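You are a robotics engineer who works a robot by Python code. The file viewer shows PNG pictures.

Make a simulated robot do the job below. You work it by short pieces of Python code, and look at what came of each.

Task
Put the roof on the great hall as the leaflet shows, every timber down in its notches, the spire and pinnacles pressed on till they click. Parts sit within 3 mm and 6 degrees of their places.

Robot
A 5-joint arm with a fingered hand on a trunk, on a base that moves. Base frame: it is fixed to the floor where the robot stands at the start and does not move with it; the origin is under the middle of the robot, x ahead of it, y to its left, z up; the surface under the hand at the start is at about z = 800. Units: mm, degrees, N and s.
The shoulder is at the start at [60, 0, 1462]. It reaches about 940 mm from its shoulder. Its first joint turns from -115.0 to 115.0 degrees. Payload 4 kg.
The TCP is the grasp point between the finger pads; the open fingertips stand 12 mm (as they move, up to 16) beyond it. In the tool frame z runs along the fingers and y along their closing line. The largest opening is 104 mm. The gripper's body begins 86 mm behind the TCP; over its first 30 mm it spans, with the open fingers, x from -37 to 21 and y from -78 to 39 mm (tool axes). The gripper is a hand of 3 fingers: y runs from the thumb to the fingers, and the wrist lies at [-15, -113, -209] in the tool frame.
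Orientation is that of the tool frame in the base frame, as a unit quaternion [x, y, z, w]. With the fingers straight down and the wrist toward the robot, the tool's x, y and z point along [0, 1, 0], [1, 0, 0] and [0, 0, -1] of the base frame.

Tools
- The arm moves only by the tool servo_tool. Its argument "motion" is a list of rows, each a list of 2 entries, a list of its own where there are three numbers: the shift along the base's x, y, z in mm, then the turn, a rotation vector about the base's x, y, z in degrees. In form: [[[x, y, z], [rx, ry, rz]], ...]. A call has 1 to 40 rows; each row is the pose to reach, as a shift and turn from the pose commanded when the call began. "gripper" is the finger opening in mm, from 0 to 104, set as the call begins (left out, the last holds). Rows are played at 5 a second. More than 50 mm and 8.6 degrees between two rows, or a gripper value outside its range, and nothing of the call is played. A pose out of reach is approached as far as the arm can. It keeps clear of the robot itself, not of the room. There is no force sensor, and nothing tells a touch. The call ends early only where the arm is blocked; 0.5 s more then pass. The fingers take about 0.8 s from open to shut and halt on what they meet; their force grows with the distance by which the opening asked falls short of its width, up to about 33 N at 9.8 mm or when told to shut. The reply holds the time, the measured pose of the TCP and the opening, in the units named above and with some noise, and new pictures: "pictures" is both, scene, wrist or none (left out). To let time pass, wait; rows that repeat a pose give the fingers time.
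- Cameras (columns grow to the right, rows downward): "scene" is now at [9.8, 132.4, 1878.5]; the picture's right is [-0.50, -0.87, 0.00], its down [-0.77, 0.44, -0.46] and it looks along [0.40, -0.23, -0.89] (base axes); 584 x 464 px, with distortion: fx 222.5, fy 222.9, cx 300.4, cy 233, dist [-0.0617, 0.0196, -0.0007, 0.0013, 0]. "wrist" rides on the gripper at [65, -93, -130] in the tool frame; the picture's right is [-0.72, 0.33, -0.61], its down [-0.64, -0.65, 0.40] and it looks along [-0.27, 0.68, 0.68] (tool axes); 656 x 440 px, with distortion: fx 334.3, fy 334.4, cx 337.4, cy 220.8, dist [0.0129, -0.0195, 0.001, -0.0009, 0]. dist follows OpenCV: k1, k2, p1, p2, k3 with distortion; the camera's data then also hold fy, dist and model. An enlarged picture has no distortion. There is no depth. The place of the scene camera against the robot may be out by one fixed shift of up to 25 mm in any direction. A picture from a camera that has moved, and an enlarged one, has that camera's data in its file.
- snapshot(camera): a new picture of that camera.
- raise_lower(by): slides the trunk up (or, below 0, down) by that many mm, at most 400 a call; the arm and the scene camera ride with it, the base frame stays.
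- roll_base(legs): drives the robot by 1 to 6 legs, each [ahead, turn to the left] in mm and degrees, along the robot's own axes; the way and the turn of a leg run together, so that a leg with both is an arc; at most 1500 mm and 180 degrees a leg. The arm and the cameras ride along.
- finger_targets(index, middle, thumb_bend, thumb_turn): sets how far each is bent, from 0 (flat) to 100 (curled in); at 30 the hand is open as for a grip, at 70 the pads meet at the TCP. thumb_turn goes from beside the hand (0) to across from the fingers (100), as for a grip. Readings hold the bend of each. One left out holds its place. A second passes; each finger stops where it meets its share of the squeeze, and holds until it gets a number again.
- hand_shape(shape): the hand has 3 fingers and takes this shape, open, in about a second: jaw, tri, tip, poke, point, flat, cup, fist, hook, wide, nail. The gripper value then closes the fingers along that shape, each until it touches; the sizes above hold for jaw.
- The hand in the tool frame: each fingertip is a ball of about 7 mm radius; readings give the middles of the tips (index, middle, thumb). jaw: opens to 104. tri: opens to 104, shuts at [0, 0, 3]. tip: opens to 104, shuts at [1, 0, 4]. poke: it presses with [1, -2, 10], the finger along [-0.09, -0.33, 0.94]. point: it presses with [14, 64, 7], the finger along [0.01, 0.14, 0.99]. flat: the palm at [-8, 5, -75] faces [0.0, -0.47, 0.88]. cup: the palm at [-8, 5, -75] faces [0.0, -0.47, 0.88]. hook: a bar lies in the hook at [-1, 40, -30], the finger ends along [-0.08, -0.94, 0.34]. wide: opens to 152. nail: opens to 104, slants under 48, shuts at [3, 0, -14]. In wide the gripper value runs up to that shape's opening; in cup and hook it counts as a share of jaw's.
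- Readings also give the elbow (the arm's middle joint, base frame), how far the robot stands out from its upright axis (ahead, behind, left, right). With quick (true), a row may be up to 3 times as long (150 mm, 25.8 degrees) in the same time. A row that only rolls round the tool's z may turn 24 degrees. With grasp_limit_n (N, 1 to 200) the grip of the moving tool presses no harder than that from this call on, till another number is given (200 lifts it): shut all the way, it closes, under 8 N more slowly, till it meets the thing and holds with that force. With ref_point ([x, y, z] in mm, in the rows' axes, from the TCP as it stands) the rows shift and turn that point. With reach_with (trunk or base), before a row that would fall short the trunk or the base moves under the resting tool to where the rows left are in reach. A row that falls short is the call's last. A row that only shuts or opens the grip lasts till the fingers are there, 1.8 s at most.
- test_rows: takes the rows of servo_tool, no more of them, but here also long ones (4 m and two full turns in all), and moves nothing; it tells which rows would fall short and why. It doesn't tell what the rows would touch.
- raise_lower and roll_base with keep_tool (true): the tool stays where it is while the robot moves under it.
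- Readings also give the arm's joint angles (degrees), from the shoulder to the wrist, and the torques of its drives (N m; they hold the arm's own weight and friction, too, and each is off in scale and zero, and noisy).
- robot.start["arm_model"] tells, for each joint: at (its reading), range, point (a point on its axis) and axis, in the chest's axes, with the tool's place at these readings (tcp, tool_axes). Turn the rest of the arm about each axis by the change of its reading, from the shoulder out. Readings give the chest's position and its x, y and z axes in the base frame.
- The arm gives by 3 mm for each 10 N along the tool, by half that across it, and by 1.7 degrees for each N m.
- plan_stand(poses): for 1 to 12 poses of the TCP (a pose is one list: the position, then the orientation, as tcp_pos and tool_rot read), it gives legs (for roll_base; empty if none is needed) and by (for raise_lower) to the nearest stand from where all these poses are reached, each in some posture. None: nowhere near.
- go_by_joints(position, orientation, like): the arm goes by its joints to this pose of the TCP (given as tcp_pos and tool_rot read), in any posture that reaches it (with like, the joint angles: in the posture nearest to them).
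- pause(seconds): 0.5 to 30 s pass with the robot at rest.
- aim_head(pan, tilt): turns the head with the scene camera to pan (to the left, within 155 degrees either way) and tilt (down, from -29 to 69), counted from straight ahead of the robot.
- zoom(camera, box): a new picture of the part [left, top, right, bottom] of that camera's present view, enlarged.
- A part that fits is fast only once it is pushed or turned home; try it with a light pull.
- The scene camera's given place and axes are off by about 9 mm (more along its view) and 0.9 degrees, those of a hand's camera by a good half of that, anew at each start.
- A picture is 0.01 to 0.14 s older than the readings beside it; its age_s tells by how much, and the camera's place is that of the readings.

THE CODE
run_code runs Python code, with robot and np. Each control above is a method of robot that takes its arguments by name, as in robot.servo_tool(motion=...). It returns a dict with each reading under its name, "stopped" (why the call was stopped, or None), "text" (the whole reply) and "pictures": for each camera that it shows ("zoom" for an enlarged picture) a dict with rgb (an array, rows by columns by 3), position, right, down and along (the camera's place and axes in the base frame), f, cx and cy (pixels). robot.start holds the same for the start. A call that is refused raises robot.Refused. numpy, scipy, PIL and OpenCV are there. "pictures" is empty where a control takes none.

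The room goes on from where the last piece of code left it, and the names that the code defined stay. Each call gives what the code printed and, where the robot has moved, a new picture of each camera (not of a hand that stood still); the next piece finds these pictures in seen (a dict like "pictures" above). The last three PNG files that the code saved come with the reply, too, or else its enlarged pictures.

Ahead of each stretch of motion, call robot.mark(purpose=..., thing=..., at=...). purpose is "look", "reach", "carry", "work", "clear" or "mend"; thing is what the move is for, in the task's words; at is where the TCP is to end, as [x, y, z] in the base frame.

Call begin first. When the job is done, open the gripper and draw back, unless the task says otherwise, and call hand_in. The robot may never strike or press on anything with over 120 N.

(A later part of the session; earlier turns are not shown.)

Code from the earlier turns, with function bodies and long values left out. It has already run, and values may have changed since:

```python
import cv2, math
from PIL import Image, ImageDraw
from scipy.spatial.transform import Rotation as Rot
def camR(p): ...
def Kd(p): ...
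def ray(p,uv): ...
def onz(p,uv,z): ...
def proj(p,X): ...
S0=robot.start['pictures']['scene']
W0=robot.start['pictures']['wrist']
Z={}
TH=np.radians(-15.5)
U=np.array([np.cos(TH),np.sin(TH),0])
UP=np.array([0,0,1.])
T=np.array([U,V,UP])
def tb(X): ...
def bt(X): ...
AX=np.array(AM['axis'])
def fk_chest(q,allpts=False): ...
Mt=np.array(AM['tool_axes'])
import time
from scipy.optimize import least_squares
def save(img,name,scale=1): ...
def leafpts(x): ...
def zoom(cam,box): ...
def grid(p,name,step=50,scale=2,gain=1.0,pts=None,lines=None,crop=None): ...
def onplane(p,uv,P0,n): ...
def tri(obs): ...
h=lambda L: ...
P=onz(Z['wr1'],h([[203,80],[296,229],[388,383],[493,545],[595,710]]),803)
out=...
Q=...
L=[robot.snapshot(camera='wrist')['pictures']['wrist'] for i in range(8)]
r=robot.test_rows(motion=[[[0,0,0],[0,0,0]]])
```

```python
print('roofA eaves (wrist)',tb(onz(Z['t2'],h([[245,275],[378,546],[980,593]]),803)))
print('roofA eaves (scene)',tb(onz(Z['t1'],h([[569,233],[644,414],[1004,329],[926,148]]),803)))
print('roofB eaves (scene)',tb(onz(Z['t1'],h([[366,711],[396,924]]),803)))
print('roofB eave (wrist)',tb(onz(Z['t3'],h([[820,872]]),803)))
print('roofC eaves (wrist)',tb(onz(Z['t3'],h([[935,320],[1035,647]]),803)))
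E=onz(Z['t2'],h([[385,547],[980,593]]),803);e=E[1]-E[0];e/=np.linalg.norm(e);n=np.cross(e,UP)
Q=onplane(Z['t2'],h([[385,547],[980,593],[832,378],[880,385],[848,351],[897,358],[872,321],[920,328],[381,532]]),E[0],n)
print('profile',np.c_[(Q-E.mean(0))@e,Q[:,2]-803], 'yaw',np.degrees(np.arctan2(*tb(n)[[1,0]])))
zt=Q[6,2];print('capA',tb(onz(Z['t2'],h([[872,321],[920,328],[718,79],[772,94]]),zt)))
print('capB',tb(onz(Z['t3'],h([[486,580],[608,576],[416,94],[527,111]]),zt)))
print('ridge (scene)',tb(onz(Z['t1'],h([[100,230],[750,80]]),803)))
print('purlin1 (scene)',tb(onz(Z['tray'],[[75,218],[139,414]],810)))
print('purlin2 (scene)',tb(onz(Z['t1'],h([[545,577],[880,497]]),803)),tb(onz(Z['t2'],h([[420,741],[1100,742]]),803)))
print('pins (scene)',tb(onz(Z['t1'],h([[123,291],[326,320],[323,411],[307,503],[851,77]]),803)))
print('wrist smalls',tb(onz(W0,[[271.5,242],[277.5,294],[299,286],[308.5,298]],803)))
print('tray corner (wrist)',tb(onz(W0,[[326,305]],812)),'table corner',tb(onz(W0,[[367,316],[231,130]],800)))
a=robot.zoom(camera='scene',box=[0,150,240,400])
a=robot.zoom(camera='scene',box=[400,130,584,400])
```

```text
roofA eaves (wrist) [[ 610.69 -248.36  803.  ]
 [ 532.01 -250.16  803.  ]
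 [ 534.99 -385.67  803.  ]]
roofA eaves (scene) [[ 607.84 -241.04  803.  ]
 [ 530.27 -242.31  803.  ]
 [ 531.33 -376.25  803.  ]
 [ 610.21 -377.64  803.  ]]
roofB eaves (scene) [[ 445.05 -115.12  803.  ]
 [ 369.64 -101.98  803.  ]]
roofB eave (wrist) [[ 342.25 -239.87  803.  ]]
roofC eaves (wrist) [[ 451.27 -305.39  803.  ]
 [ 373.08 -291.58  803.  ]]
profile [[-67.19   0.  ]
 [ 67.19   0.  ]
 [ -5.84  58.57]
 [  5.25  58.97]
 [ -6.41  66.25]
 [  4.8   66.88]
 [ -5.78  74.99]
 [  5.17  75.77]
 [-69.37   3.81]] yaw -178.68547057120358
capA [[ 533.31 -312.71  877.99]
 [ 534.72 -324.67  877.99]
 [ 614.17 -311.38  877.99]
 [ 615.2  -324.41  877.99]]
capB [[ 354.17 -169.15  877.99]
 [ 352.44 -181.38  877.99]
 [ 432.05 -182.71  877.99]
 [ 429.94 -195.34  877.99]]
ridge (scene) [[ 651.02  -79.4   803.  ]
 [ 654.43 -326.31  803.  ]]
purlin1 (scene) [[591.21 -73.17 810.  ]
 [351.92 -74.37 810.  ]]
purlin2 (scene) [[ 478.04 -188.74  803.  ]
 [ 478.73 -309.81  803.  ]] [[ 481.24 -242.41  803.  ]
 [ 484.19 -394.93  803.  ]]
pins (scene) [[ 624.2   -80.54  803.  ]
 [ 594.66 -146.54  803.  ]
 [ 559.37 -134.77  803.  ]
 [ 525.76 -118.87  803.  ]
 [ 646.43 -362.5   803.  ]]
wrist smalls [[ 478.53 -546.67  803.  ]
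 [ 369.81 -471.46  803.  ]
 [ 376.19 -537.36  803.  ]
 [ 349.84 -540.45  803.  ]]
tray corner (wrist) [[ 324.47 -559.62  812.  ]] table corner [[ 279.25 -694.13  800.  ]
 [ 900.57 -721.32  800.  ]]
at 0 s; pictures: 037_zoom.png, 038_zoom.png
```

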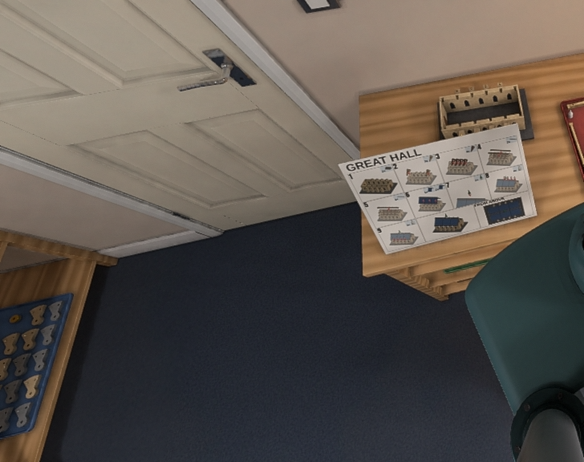

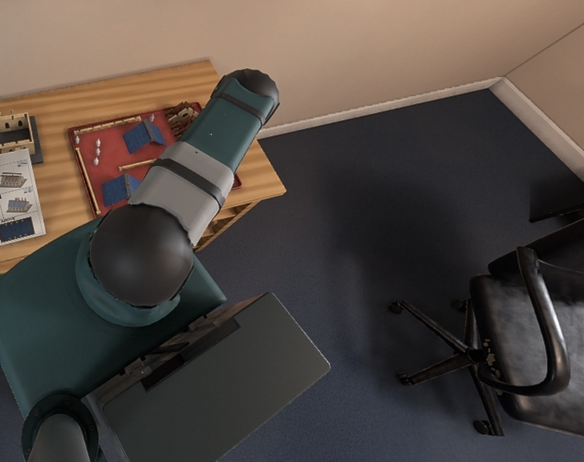

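```python
zl=zoom('scene',[0,150,240,400]);zr=zoom('scene',[400,130,584,400])
print('left shelf floor',tb(onz(zl,[[97,265],[45,455]],0)))
print('door bottom',tb(onz(zl,[[222,232],[360,201]],0)))
print('chair wheels',tb(onz(zr,[[393,308],[402,379],[480,428]],0)), 'seat',tb(onz(zr,[[470,285],[478,375]],480)))
print('skirting',tb(onz(zr,[[262,139],[490,88]],0)))
print('bin',tb(onz(S0,[[457,420],[465,408]],0)))
print('handle',tb(onplane(zl,[[180,88],[230,68]],bt([830,0,0]),U)))
print('ledge',tb(onplane(S0,[[95,133],[476,78]],bt([850,0,0]),U)))
x=robot.plan_stand(poses=[[*bt([690,65,900]),*Rot.from_matrix(np.array([bt([1,0,0]),bt([0,-1,0]),[0,0,-1]]).T).as_quat()]]);print(x)
```

```text
left shelf floor [[ 874.81 2130.53    0.  ]
 [ 133.73 2131.14    0.  ]]
door bottom [[ 895.8  1582.87    0.  ]
 [ 890.94  926.96   -0.  ]]
chair wheels [[ -198.12 -1477.11     0.  ]
 [ -469.95 -1320.01    -0.  ]
 [ -711.02 -1521.95     0.  ]] seat [[ -155.89 -1397.63   480.  ]
 [ -410.49 -1204.8    480.  ]]
skirting [[  847.62 -1336.74     0.  ]
 [  831.64 -2990.74     0.  ]]
bin [[-752.91 -787.18    0.  ]
 [-708.91 -878.46   -0.  ]]
handle [[ 830.    940.95 1033.63]
 [ 830.    791.51 1069.54]]
ledge [[ 850.    708.38 1336.92]
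 [ 850.   -961.19 1311.43]]
{'stopped': None, 'text': 'legs: None\nby: None', 'legs': None, 'by': None, 'pictures': {}}
at 0 s; pictures: scene, wrist, 039_zoom.png, 040_zoom.png
```

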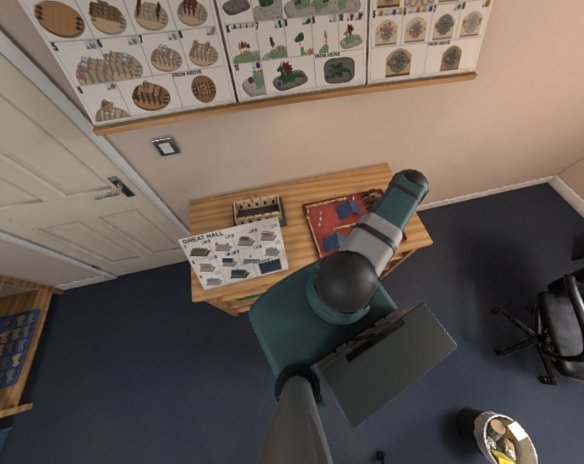

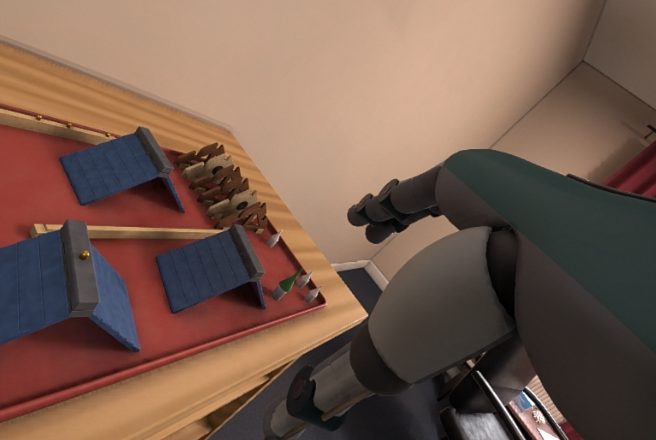

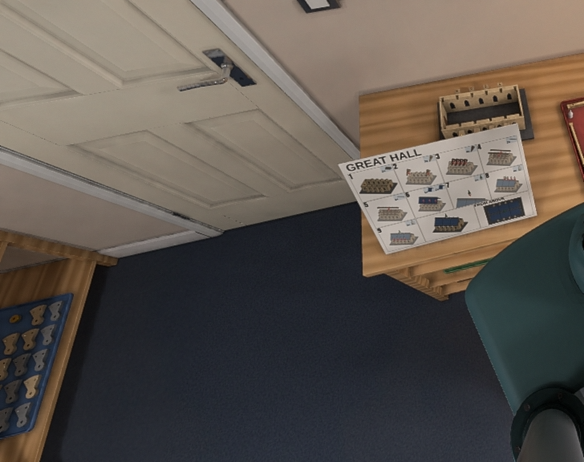

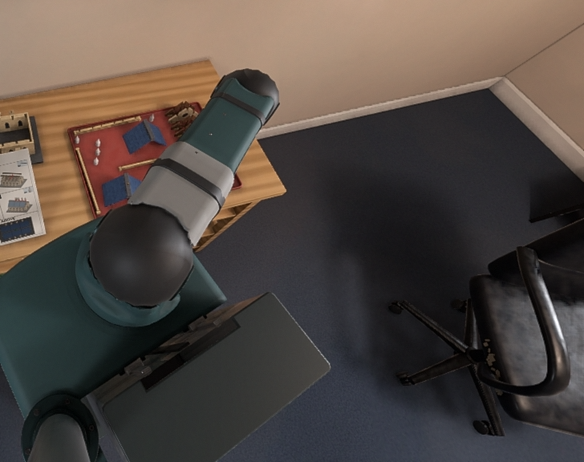

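```python
zb=zoom('scene',[220,270,420,430])
an=np.linspace(0,2*np.pi,60)
lines=[np.c_[286*np.cos(an),286*np.sin(an),0*an+200],np.array([[286,326,200],[-286,326,200],[-286,-326,200],[286,-326,200],[286,326,200]])]
grid(zb,'a.png',step=0,gain=1.8,lines=lines)
print(onz(S0,[[298,385]],1340),onz(S0,[[298,385]],1450))
```

```text
[[ -51.47  173.88 1340.  ]] [[ -38.95  165.41 1450.  ]]
at 0 s; pictures: a.png
```

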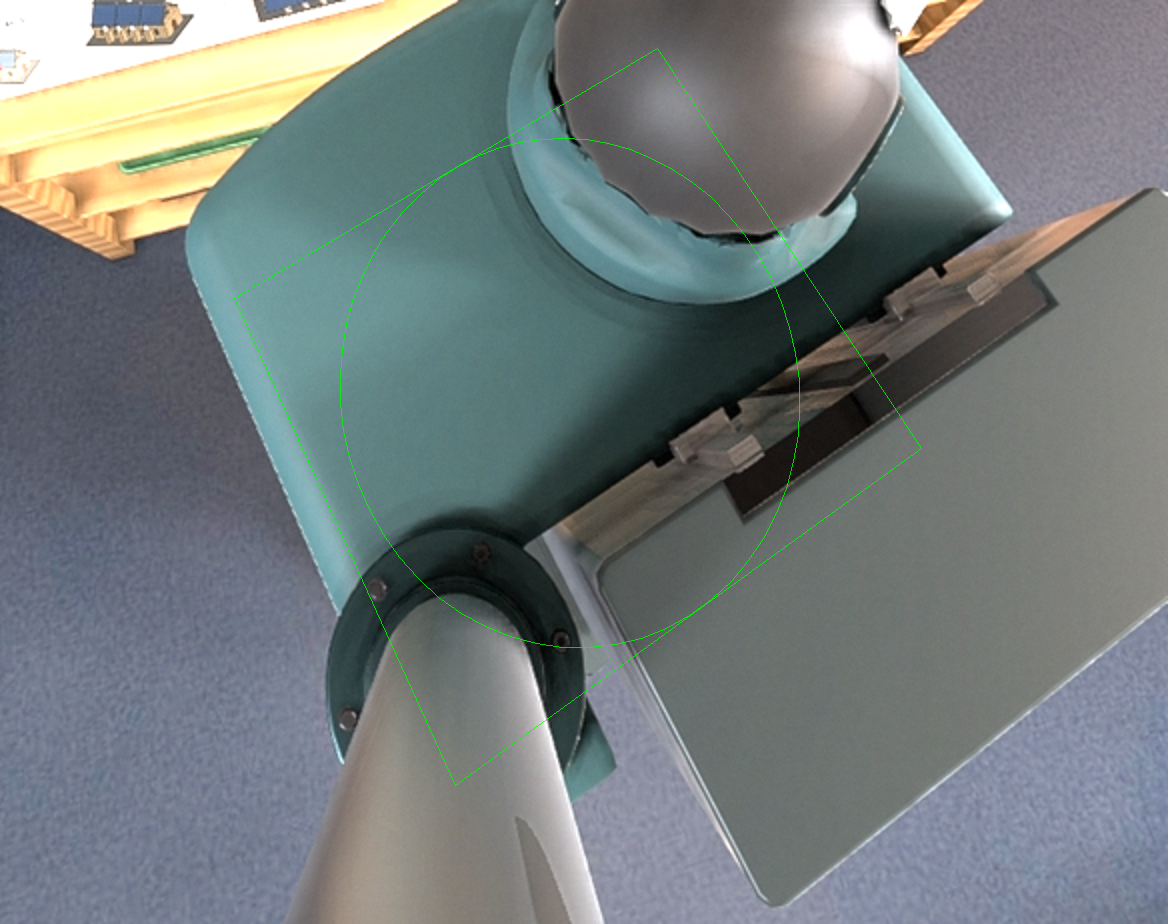

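```python
robot.mark(purpose='look',thing='floor at the left end of the table',at=[188,-257,1020])
r=robot.aim_head(pan=75,tilt=69);print(r['text'])
S1=r['pictures']['scene'];print(S1['position'])
grid(S1,'a.png',step=0,gain=1.5,lines=lines)
```

```text
t: 2.2
tcp_pos: [188.4, -257.5, 1020.2]
tool_rot: [0.954, 0.179, 0.066, 0.231]
finger_gap: 103.5
shape: jaw
bend: [30.0, 30.0, 30.0, 97.0]
fingertips: [[5.2, 57.7, 2.9], [-10.9, 58.9, 3.7], [-0.4, -57.9, 2.9]]
joint angles: [67.0, 92.9, 0.0, 137.4, 0.0, -115.2, 2.7]
joint torques: [1.29, -10.57, -0.08, 4.47, -0.01, -0.67, -0.17]
elbow: [189.1, -310.7, 1405.6]
trunk travel left (down, up): [-975.0, 15.0]
robot x, y, heading: [-0.8, -1.0, 0.1]
stands out: [286.0, 286.0, 326.0, 393.0]
chest position: [0.5, 0.7, 1461.6]
chest axes: [[1.0, 0.0, 0.0], [0.0, 1.0, 0.0], [0.0, 0.0, 1.0]]
head pan, tilt: [75.1, 68.7]
[ -42.1  240.  1870.6]
at 2 s; pictures: scene, wrist, a.png
```

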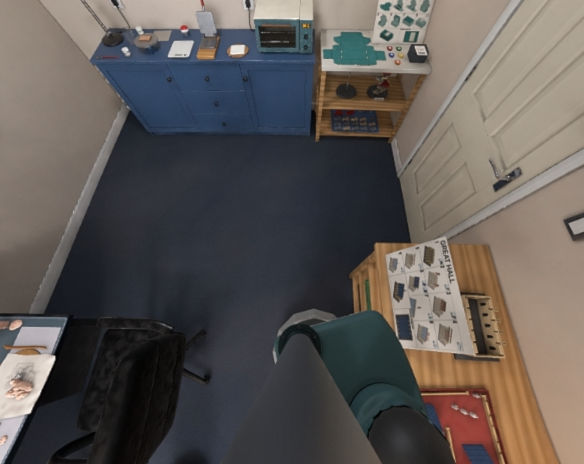

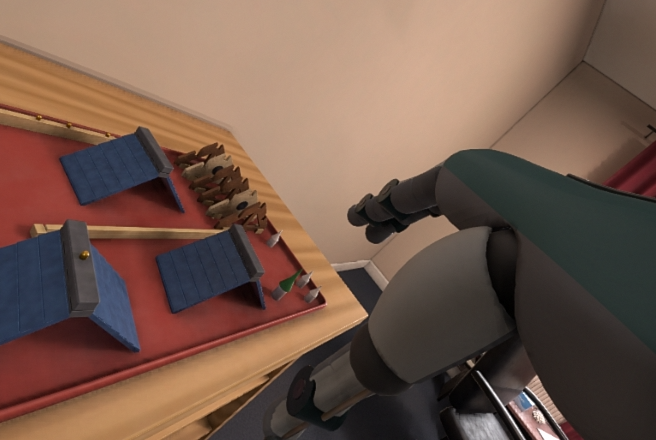

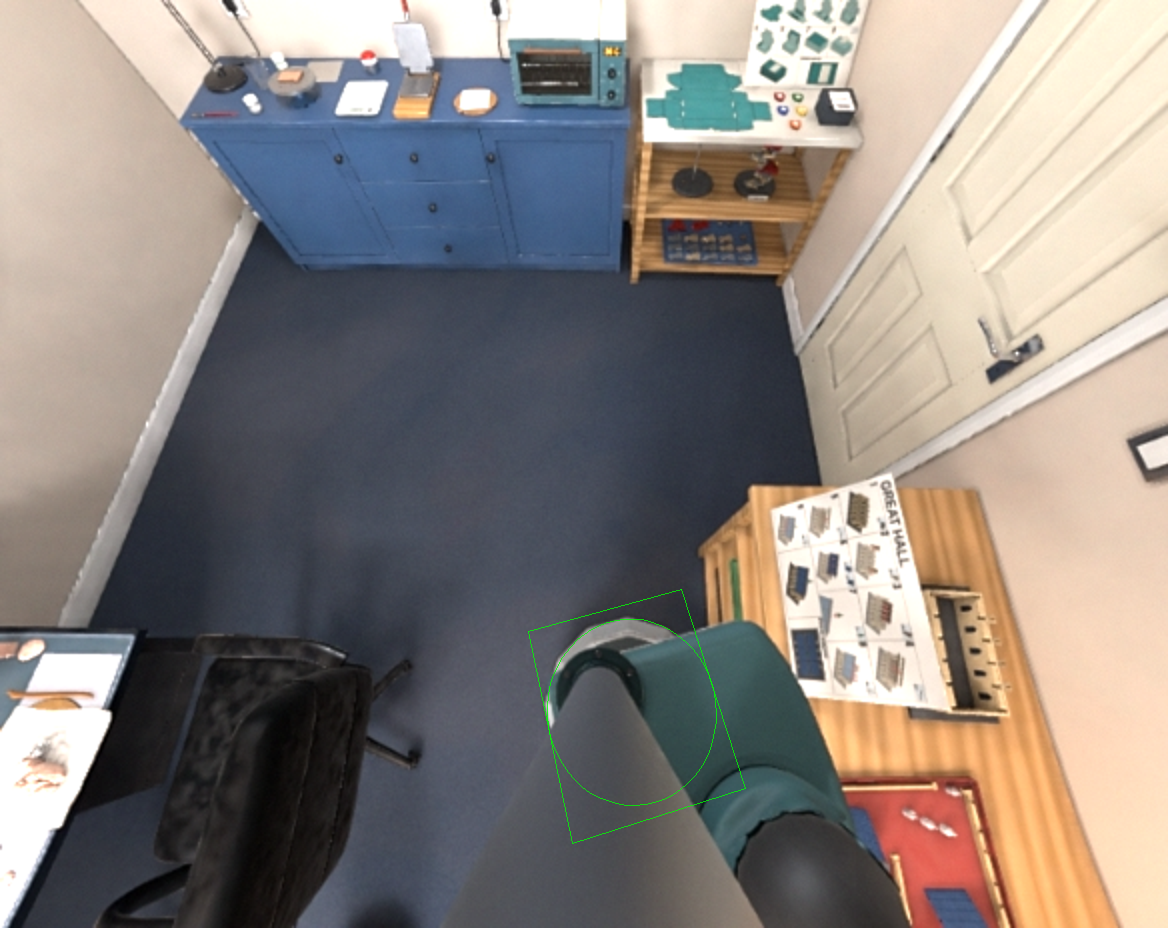

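```python
print('chair2',tb(onz(S1,h([[408,664],[413,760]]),0)),tb(onz(S1,h([[370,680],[355,800]]),950)))
print('table left',tb(onz(S1,h([[751,486],[978,490]]),800)),'foot',tb(onz(S1,h([[699,552]]),0)))
print('door',tb(onz(S1,h([[797,355],[821,484]]),0)))
Z['h3']=zoom('scene',[440,285,540,365]);grid(Z['h3'],'a.png',gain=1.3)
grid(Z['hall'],'b.png',gain=1.3)
Z['lf2']=zoom('scene',[345,228,505,360]);grid(Z['lf2'],'c.png',gain=1.3)
```

```text
chair2 [[-861.09  107.57    0.  ]
 [-794.49 -221.61    0.  ]] [[-547.01  133.92  950.  ]
 [-539.92  -62.89  950.  ]]
table left [[274.86 585.84 800.  ]
 [876.73 578.88 800.  ]] foot [[305.55 563.94   0.  ]]
door [[ 875.61 1560.49    0.  ]
 [ 878.72  871.07    0.  ]]
at 2 s; pictures: a.png, b.png, c.png
```

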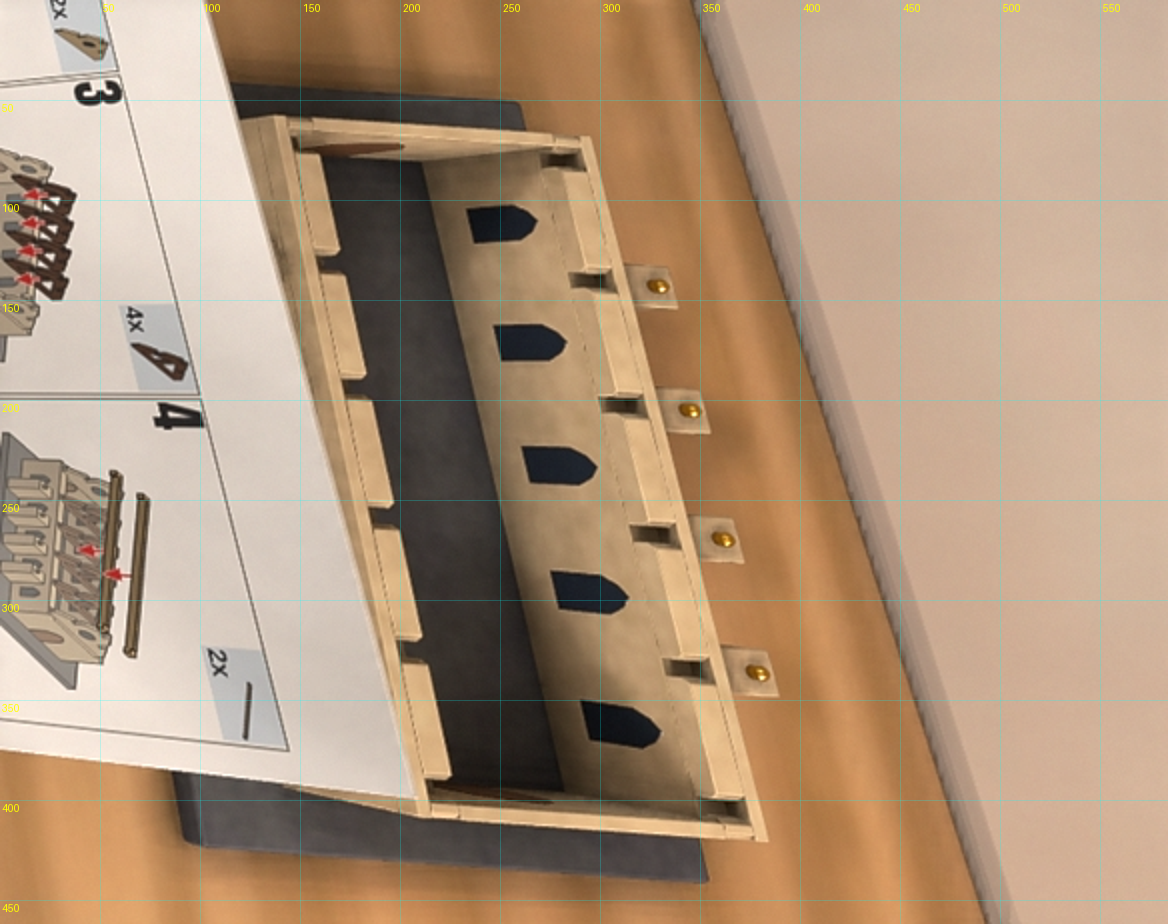

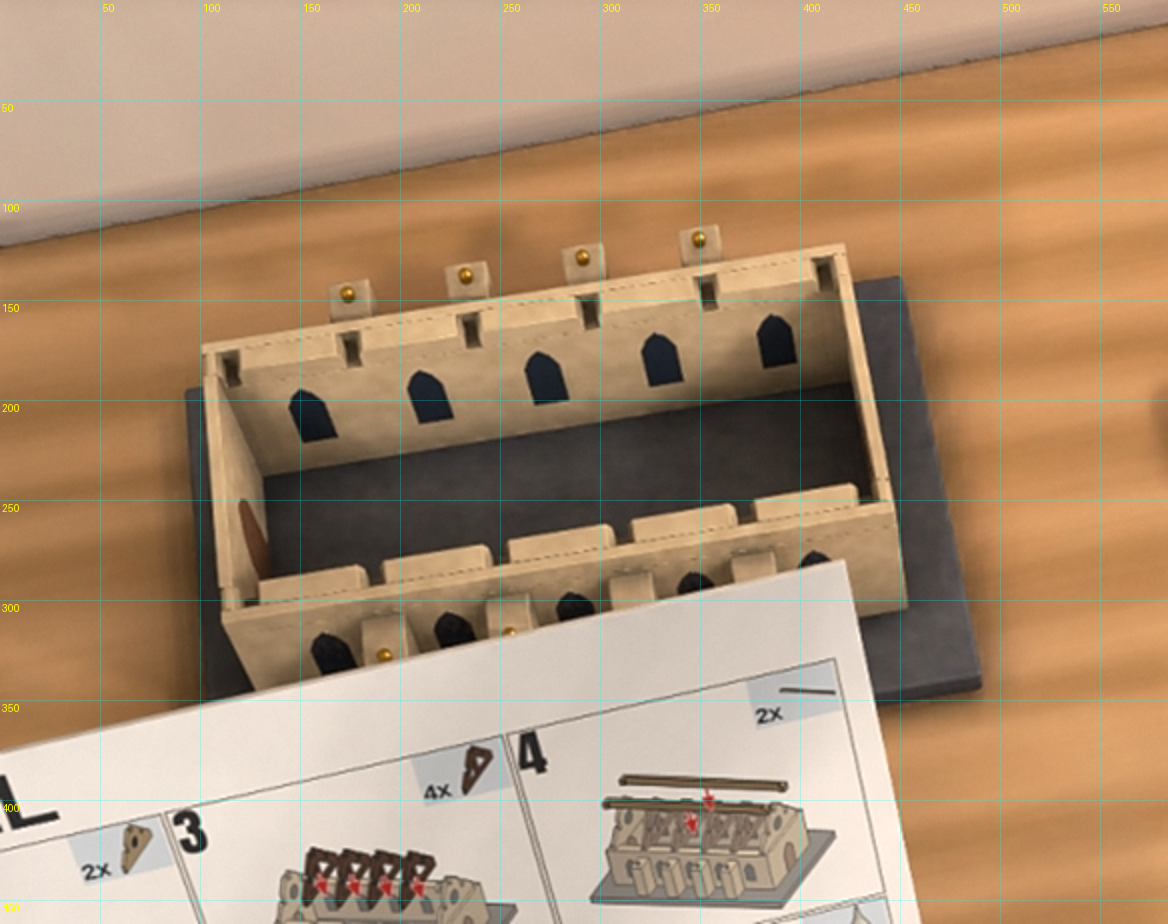

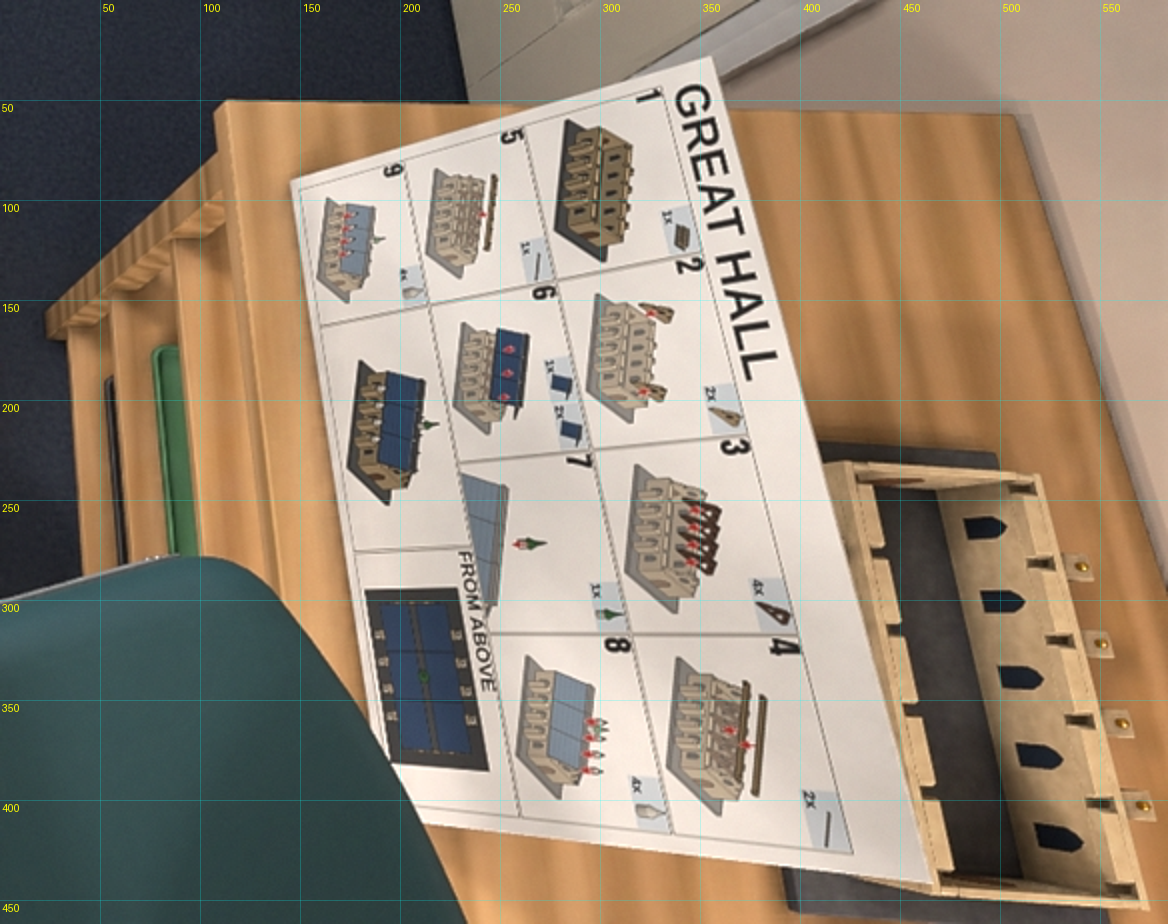

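```python
def Rz(a): 
    a=np.radians(a);return np.array([[np.cos(a),-np.sin(a),0],[np.sin(a),np.cos(a),0],[0,0,1]])
def hallpts(x):
    cu,cv,yaw,L,W,H,su,sz,pit=x[:9]
    P=np.array([[W/2,L/2,H],[W/2,-L/2,H],[-W/2,-L/2,H],[-W/2,L/2,H],[-W/2,-L/2,808]]+[[su,pit*k,sz] for k in(1.5,.5,-.5,-1.5)]+[[-su,pit*1.5,sz]])
    return P@Rz(yaw).T+[cu,cv,0]
o1=h([[203,345],[843,244],[893,512],[222,621],[907,607],[348,293],[465,274],[582,257],[699,238],[384,655]])
o2=h([[589,138],[767,840],[419,815],[274,116],[658,285],[690,409],[723,539],[758,672]]);i2=[0,1,2,3,5,6,7,8]
def res(x):
    P=hallpts(x)
    return np.r_[(proj(Z['hall'],bt(P))-o1).ravel(),(proj(Z['h3'],bt(P[i2]+[x[9],x[10],0]))-o2).ravel()]
r=least_squares(res,[690,190,0,245,120,870,80,860,46,0,0]);print(r.x,r.fun)
```

```text
[681.13 189.9   -3.12 244.19 123.21 878.73  81.35 870.07  45.27  -7.81   3.38] [-0.3   0.47 -0.38 -0.82  0.   -1.62  0.78  0.68  0.12 -0.02 -0.33  0.75  0.08  0.76  0.09 -0.16 -0.28 -0.03  0.16  0.07  0.9  -0.83 -1.01  0.07 -1.15 -0.04
  0.6  -0.23  0.71  0.09  0.42  0.42  0.19 -0.01 -0.44  0.44]
at 2 s; pictures: none, as the robot has not moved
```

```python
ST={}
def upd(r):
    if 'tcp_pos' in r: ST.update({k:v for k,v in r.items() if k not in('pictures','text')})
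    if r.get('stopped'): print('STOPPED',r['stopped'],r['text'][:600])
    return r
upd(robot.start)
def tcp(): return tb(ST['tcp_pos']),T@Rot.from_quat(ST['tool_rot']).as_matrix()
def base():
    x,y,hd=ST['robot x, y, heading'];p=tb([x,y,0]);return np.array([p[0],p[1],hd-np.degrees(TH)])
def shoulder(): return tb(np.array(ST['chest position'])+60*np.array(ST['chest axes'][0]))
WR=np.array([-15.1,-113.56,-209.26]);RA=Mt@AX[6];RA/=np.linalg.norm(RA)
def Mof(c,b,g=0):
    c,b=np.radians([c,b]);y=np.array([np.cos(c),np.sin(c),0]);l=np.array([-np.sin(c),np.cos(c),0])
    z=np.sin(b)*l-np.cos(b)*UP;M=np.array([np.cross(y,z),y,z]).T
    return Rot.from_rotvec(-np.radians(g)*l).as_matrix()@M   # g>0: fingers lean outward, y tilts up
def cbg(M):
    y=M[:,1];c=np.degrees(np.arctan2(y[1],y[0]));g=np.degrees(np.arcsin(y[2]))
    l=np.array([-np.sin(np.radians(c)),np.cos(np.radians(c)),0]);return np.array([c,np.degrees(np.arcsin(M[:,2]@l)),g])
wrap=lambda a:(a+180)%360-180
az=lambda d:np.degrees(np.arctan2(d[1],d[0]))
def misfit(p,M,sh=None):
    sh=shoulder() if sh is None else sh
    return wrap(az(M@RA)-az(p+M@WR-sh))
from scipy.optimize import brentq
def fit_b(p,c,g=0,sh=None): return brentq(lambda b:misfit(p,Mof(c,b,g),sh),-60,60)
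def fit_c(p,b,g=0,sh=None):
    sh=shoulder() if sh is None else sh
    a=az(p-sh);return brentq(lambda c:misfit(p,Mof(c,b,g),sh),a-70,a+70)
def stand_for(p,M,D,hd):
    w=p+M@WR;a=np.radians(az(M@RA));s=w[:2]-D*np.array([np.cos(a),np.sin(a)])
    return s-60*np.array([np.cos(np.radians(hd)),np.sin(np.radians(hd))])
def quat(M): return [float(x) for x in Rot.from_matrix(T.T@M).as_quat()]
def fl(x): return [round(float(a),3) for a in x]
def mark(purpose,thing,p): robot.mark(purpose=purpose,thing=thing,at=fl(bt(p)))
def show():
    p,M=tcp();print('t',ST['t'],'tcp',p,'cbg',cbg(M),'misfit %.2f'%misfit(p,M),'gap',ST['finger_gap'],'base',base(),'sh',shoulder(),'J',ST['joint angles'])
def sim_legs(b,legs,n=1):
    b=np.array(b,float);out=[b.copy()]
    for d,t in legs:
        for i in range(n):
            h0=np.radians(b[2]);dt=np.radians(t/n);ch=d/n*np.sinc(dt/2/np.pi)
            b+=[ch*np.cos(h0+dt/2),ch*np.sin(h0+dt/2),t/n];out.append(b.copy())
    return np.array(out)
def clearance(path):
    du=np.maximum(305-path[:,0],0);dv=np.maximum(np.maximum(path[:,1]-564,-662-path[:,1]),0)
    return np.minimum(np.hypot(du,dv),845-path[:,0]).min()-286
show()
Mg=Mof(0,10);pg=np.array([630,-484,853.])
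print(az(Mg@RA),stand_for(pg,Mg,582,90))
tgt=stand_for(pg,Mg,582,90);b=base()
def f(x): return (sim_legs(b,[[x[0],90-b[2]],[x[1],0]])[-1]-[*tgt,90])[:2]
x=least_squares(f,[-90,-660]).x;legs=[[float(x[0]),float(90-b[2])],[float(x[1]),0]];print(legs,clearance(sim_legs(b,legs,10)))
mark('reach','gable',pg+[0,0,110])
r=upd(robot.aim_head(pan=-55,tilt=52))
r=upd(robot.roll_base(legs=legs));print(r['text']);show()
```

```text
t 0.0 tcp [ 250.34 -197.69 1020.2 ] cbg [-53.94   2.8   27.67] misfit 0.04 gap 103.5 base [-0.5  -1.18 15.6 ] sh [  58.11   16.84 1461.6 ] J [67.0, 92.9, 0.0, 137.4, 0.0, -115.2, 2.7]
12.977274880052391 [ -50.7 -725.9]
[[-89.14896061608978, 74.4], [-658.602392209856, 0]] 19.503665986488613
t: 11.7
tcp_pos: [53.9, -571.5, 1021.0]
tool_rot: [0.652, 0.719, 0.192, 0.144]
finger_gap: 103.5
shape: jaw
bend: [30.0, 30.0, 30.0, 97.0]
fingertips: [[5.2, 57.7, 2.9], [-10.9, 58.9, 3.7], [-0.4, -57.9, 2.9]]
joint angles: [67.0, 93.0, 0.0, 137.4, 0.0, -115.2, 2.7]
joint torques: [1.7, -10.77, -0.12, 4.48, -0.02, -0.63, -0.19]
elbow: [105.9, -583.6, 1410.5]
trunk travel left (down, up): [-975.0, 15.0]
robot x, y, heading: [-242.8, -683.8, 74.6]
stands out: [286.0, 286.0, 326.0, 393.0]
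chest position: [-244.2, -681.3, 1462.2]
chest axes: [[0.2692, 0.9631, -0.0007], [-0.9631, 0.2692, 0.0], [0.0002, 0.0007, 1.0]]
head pan, tilt: [-54.9, 52.0]
t 11.7 tcp [ 204.67 -536.31 1021.  ] cbg [20.41  2.8  27.65] misfit 0.92 gap 103.5 base [ -51.23 -723.82   90.1 ] sh [ -53.13 -661.78 1462.16] J [67.0, 93.0, 0.0, 137.4, 0.0, -115.2, 2.7]
at 12 s; pictures: scene, wrist
```

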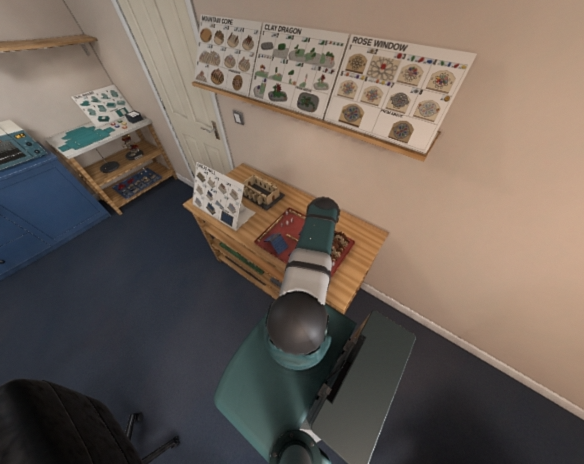

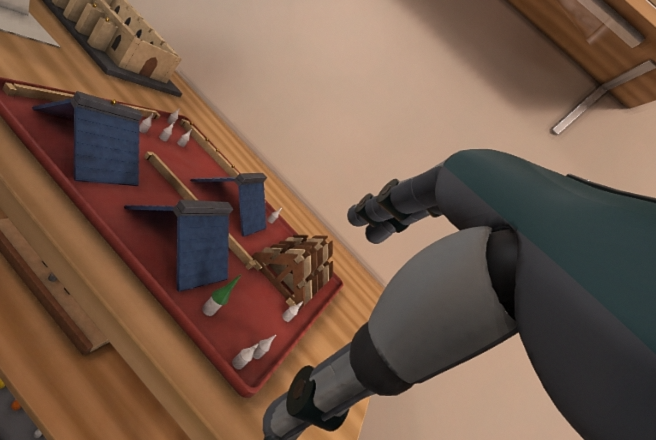

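```python
SZ={'wrist':(656,440),'scene':(584,464)}
def mosaic(cam,box=None,k=3):
    W,H=SZ[cam];box=box or [0,0,W,H]
    x0,y0,x1,y1=[max(0,box[0]),max(0,box[1]),min(W,box[2]),min(H,box[3])]
    tw,th=W/k,H/k;nx=max(1,int(np.ceil((x1-x0-tw)/(tw*.9)-1e-6))+1);ny=max(1,int(np.ceil((y1-y0-th)/(th*.9)-1e-6))+1)
    xs=np.linspace(x0,x1-tw,nx) if nx>1 else [np.clip((x0+x1-tw)/2,0,W-tw)]
    ys=np.linspace(y0,y1-th,ny) if ny>1 else [np.clip((y0+y1-th)/2,0,H-th)]
    Ts=[zoom(cam,[x,y,x+tw,y+th]) for y in ys for x in xs]
    f=float(np.mean([t['f'] for t in Ts]))
    lo=np.min([[-t['cx']/t['f'],-t['cy']/t['f']] for t in Ts],0);hi=np.max([[(W-1-t['cx'])/t['f'],(H-1-t['cy'])/t['f']] for t in Ts],0)
    cx,cy=-lo*f;w,hh=np.ceil((hi-lo)*f).astype(int)+1
    acc=np.zeros((hh,w,3),np.float32);wt=np.zeros((hh,w),np.float32)
    win=np.minimum.outer(np.minimum(np.arange(H),np.arange(H)[::-1]),np.minimum(np.arange(W),np.arange(W)[::-1])).astype(np.float32)
    for t in Ts:
        s=f/t['f'];A=np.array([[s,0,cx-s*t['cx']],[0,s,cy-s*t['cy']]])
        ww=cv2.warpAffine(win,A,(int(w),int(hh)));acc+=cv2.warpAffine(t['rgb'],A,(int(w),int(hh)),flags=cv2.INTER_CUBIC,borderMode=cv2.BORDER_REPLICATE)*ww[...,None];wt+=ww
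    p={kk:np.array(Ts[0][kk],float) for kk in('position','right','down','along')}
    p.update(rgb=np.clip(acc/np.maximum(wt,1e-6)[...,None],0,255).astype(np.uint8),f=f,cx=float(cx),cy=float(cy),cam=cam,tool=tcp(),st=dict(ST))
    return p
t0=time.time()
Z['w1']=mosaic('wrist',[0,0,360,410],4);print(time.time()-t0,Z['w1']['rgb'].shape)
grid(Z['w1'],'a.png',step=100,scale=1,gain=1.4)
Z['w1r']=mosaic('wrist',[235,225,345,325],6);grid(Z['w1r'],'b.png',gain=1.7)
```

```text
21.418444395065308 (1661, 1460, 3)
at 12 s; pictures: a.png, b.png
```

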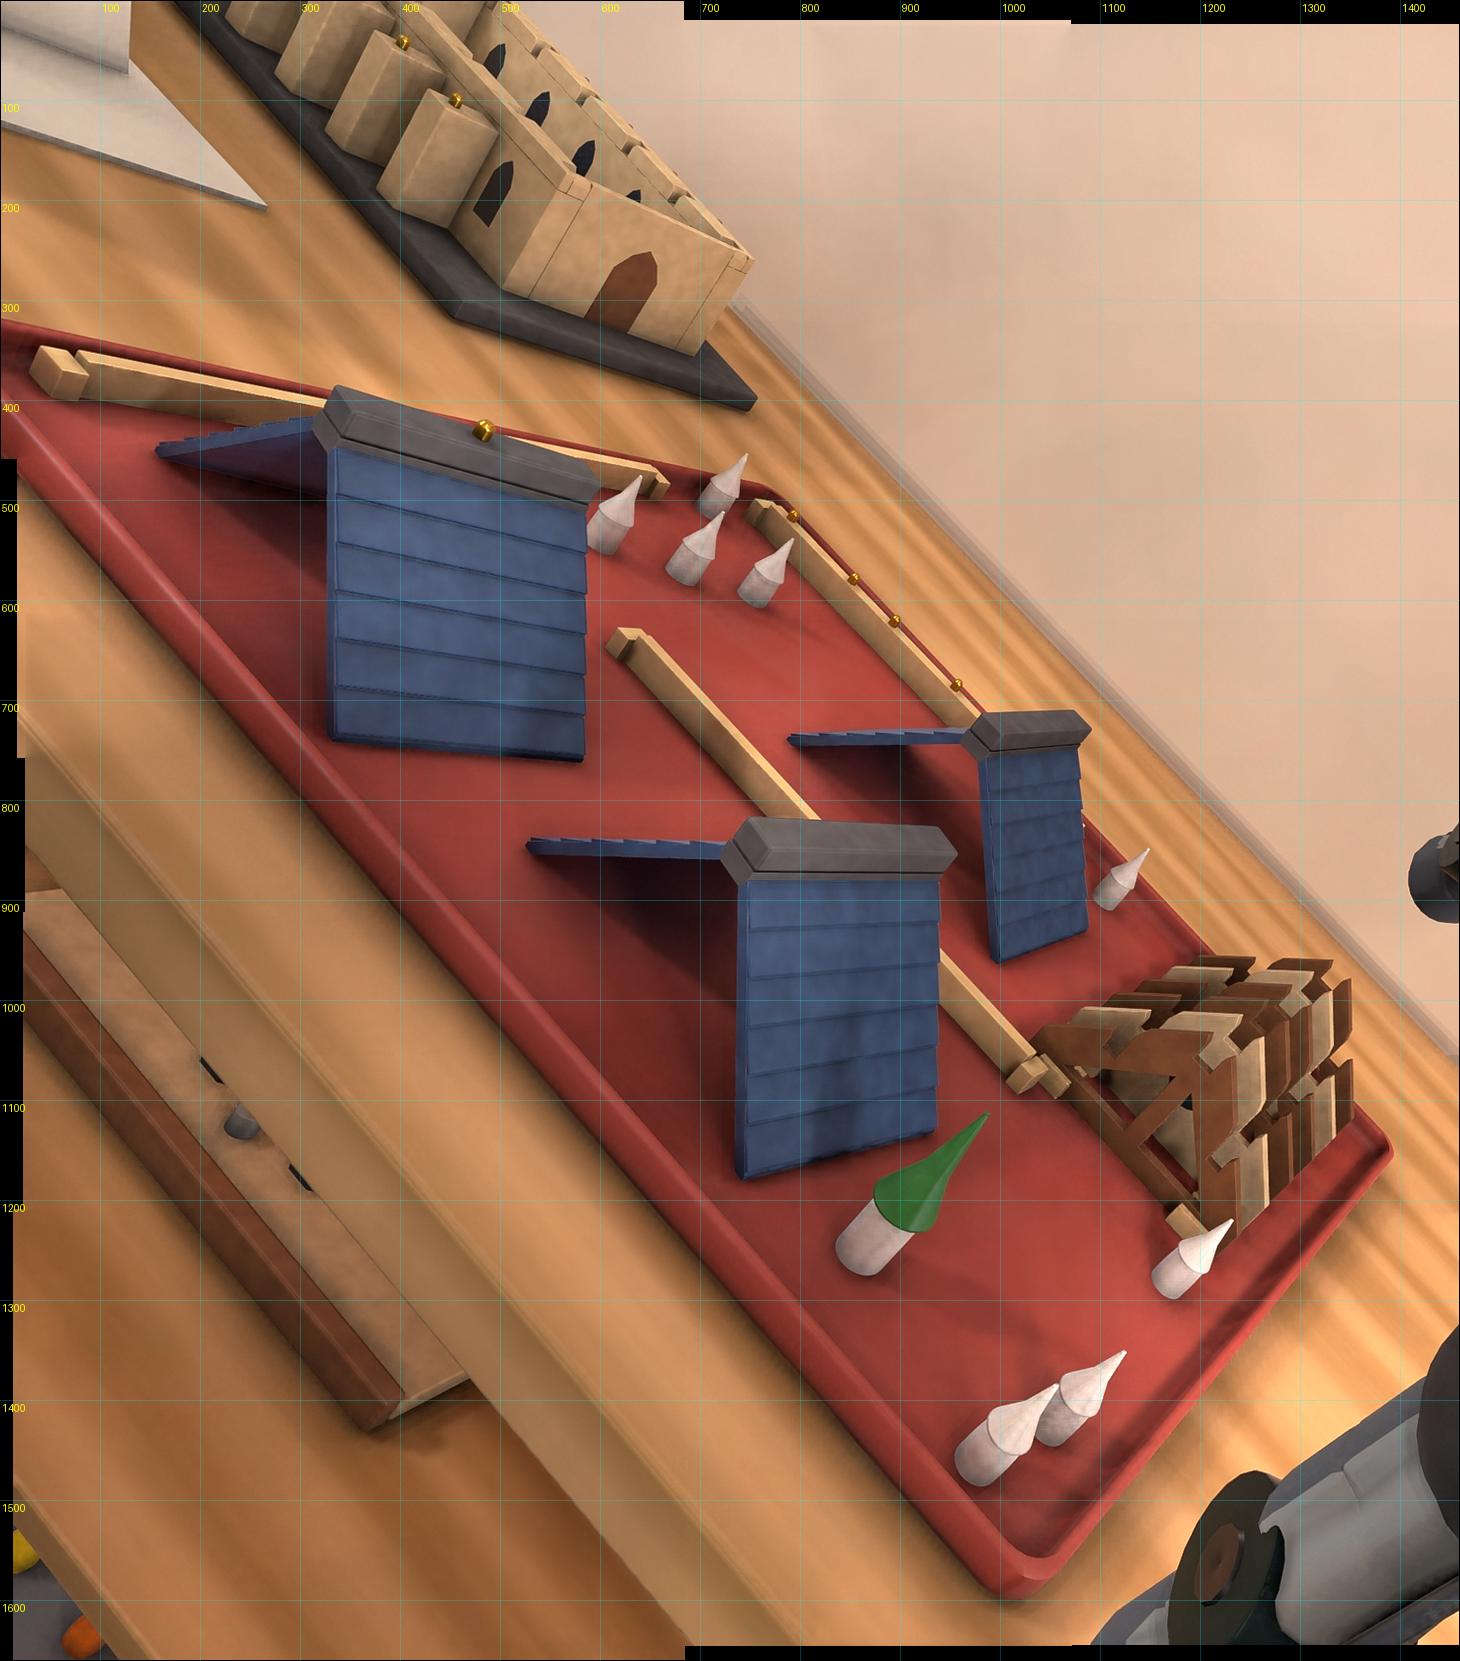

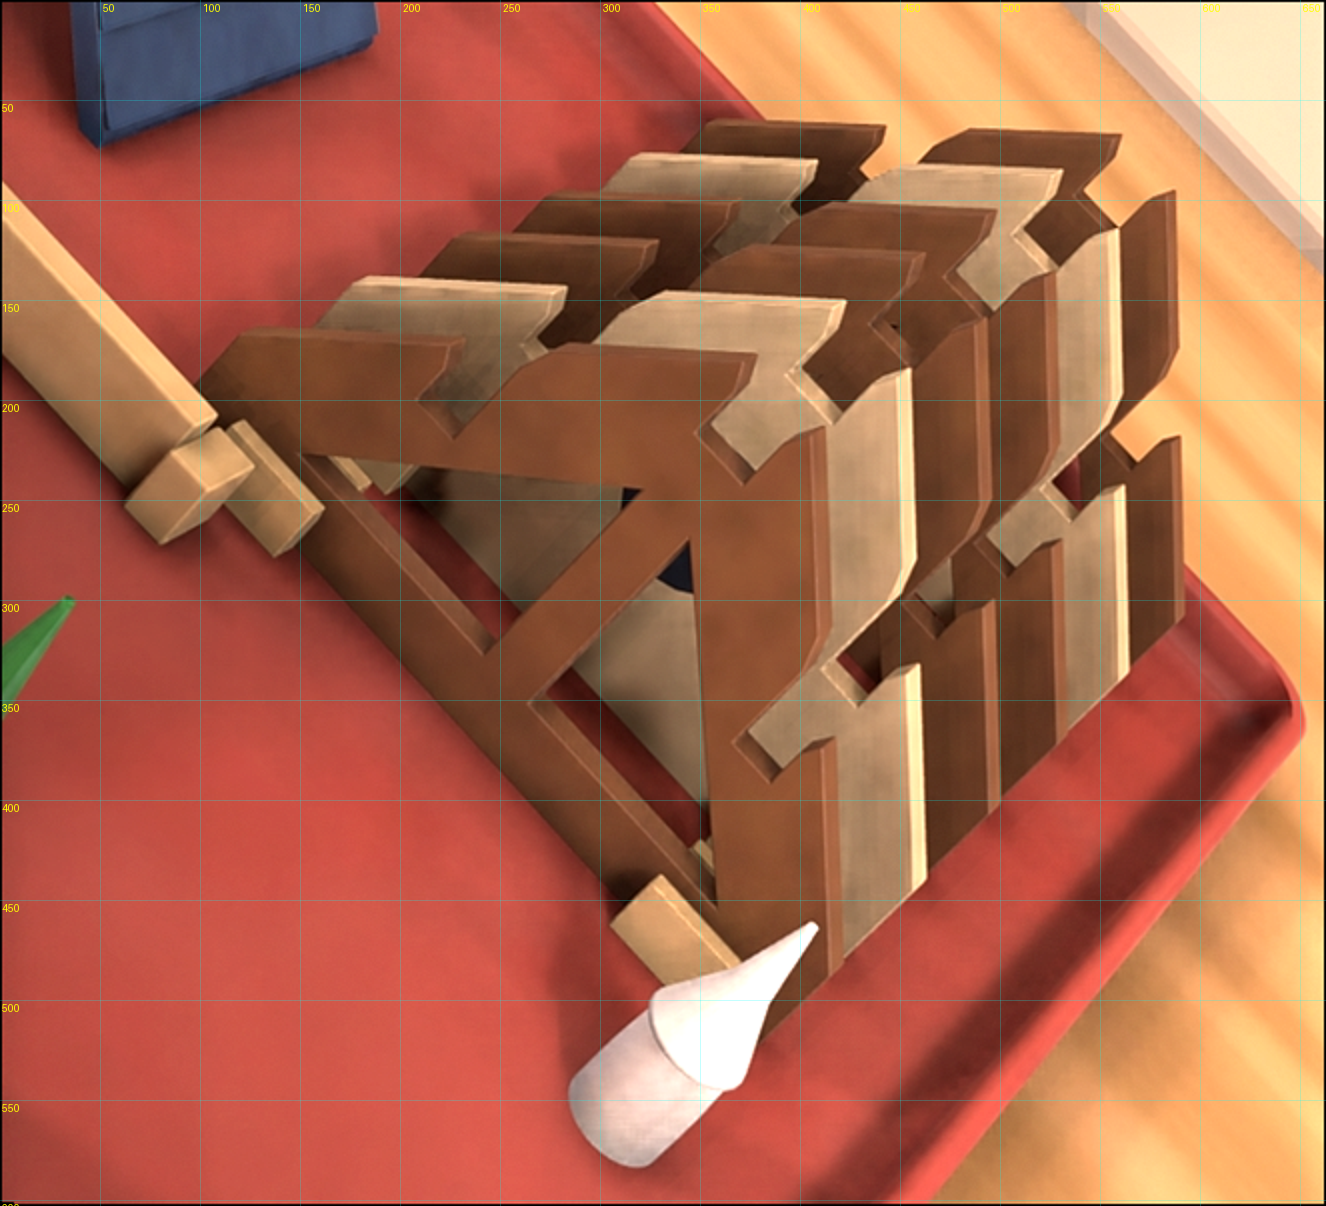

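```python
def bez(P,n=400,r=60):
    # polyline in any dimension (first 3 = position), corners rounded
    P=[np.array(a,float) for a in P];out=[P[0]]
    for i in range(1,len(P)-1):
        a,b,c=P[i-1],P[i],P[i+1];la=np.linalg.norm((a-b)[:3]);lc=np.linalg.norm((c-b)[:3]);rr=r[i-1] if np.ndim(r) else r
        A=b+(a-b)*min(rr/la,.5 if i>1 else 1);C=b+(c-b)*min(rr/lc,.5 if i<len(P)-2 else 1)
        out+=list(np.linspace(out[-1],A,30)[1:])
        out+=[(1-t)**2*A+2*t*(1-t)*b+t*t*C for t in np.linspace(0,1,30)[1:]]
    out+=list(np.linspace(out[-1],P[-1],60)[1:])
    return np.array(out)
def plan(way,free='c',step=42,r=60,endstep=None,startstep=None):
    # way: list of [u,v,z,c,b,g]; the angle named by free is solved so that the 5 joints can reach the pose
    p0,M0=tcp();a0=cbg(M0);m0=misfit(p0,M0)
    W=[np.r_[p0,a0]]+[np.array(w,float) for w in way]
    D=bez(W,r=r);poses=[]
    for k,d in enumerate(D):
        p,(c,b,g)=d[:3],d[3:]
        if free=='c': c=fit_c(p,b,g)
        elif free=='b': b=fit_b(p,c,g)
        poses.append((p,Mof(c,b,g)))
    ds=[max(np.linalg.norm(poses[i+1][0]-poses[i][0]),5.8*np.degrees(Rot.from_matrix(poses[i+1][1]@poses[i][1].T).magnitude()),1e-6) for i in range(len(poses)-1)]
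    s=np.r_[0,np.cumsum(ds)];L=s[-1];es=endstep or step*.35;ss=startstep or step*.45
    fine=np.linspace(0,L,500);acc=step*.45
    v=np.minimum(step,np.minimum(np.sqrt(ss**2+2*acc*fine),np.sqrt(es**2+2*acc*.6*(L-fine))))
    tt=np.r_[0,np.cumsum(np.diff(fine)/v[1:])];n=max(1,int(np.ceil(tt[-1])))
    sk=np.interp(np.linspace(0,tt[-1],n+1)[1:],tt,fine)
    Pp=np.array([a for a,_ in poses]);RV=np.array([Rot.from_matrix(M@M0.T).as_rotvec() for _,M in poses])
    return [[fl(bt([np.interp(x,s,Pp[:,j])-p0[j] for j in range(3)])),fl(np.degrees(bt([np.interp(x,s,RV[:,j]) for j in range(3)])))] for x in sk]
def go(way,free='c',step=42,r=60,test=False,endstep=None,startstep=None,**kw):
    rows=plan(way,free,step,r,endstep,startstep)
    t=robot.test_rows(motion=rows)['text']
    if test or not t.startswith('every row'): print(len(rows),'rows',t);return None
    res=upd(robot.servo_tool(motion=rows,**kw));show();return res
Z['w1']['name']='w1'
mark('reach','gable',[600,-484,960])
r=go([[600,-484,1200,0,10,0]],gripper=16)
if r: Z['w2']=mosaic('wrist',[0,60,400,440],3);grid(Z['w2'],'a.png',step=100,scale=1,gain=1.4)
```

```text
t 14.5 tcp [ 600.58 -482.86 1200.2 ] cbg [ 0.26 10.05 -0.12] misfit -0.07 gap 14.6 base [ -51.26 -723.72   90.2 ] sh [ -52.14 -663.36 1461.89] J [76.7, 51.8, 0.0, 86.3, 0.0, 3.8, 16.4]
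at 14 s; pictures: scene, wrist, a.png
```

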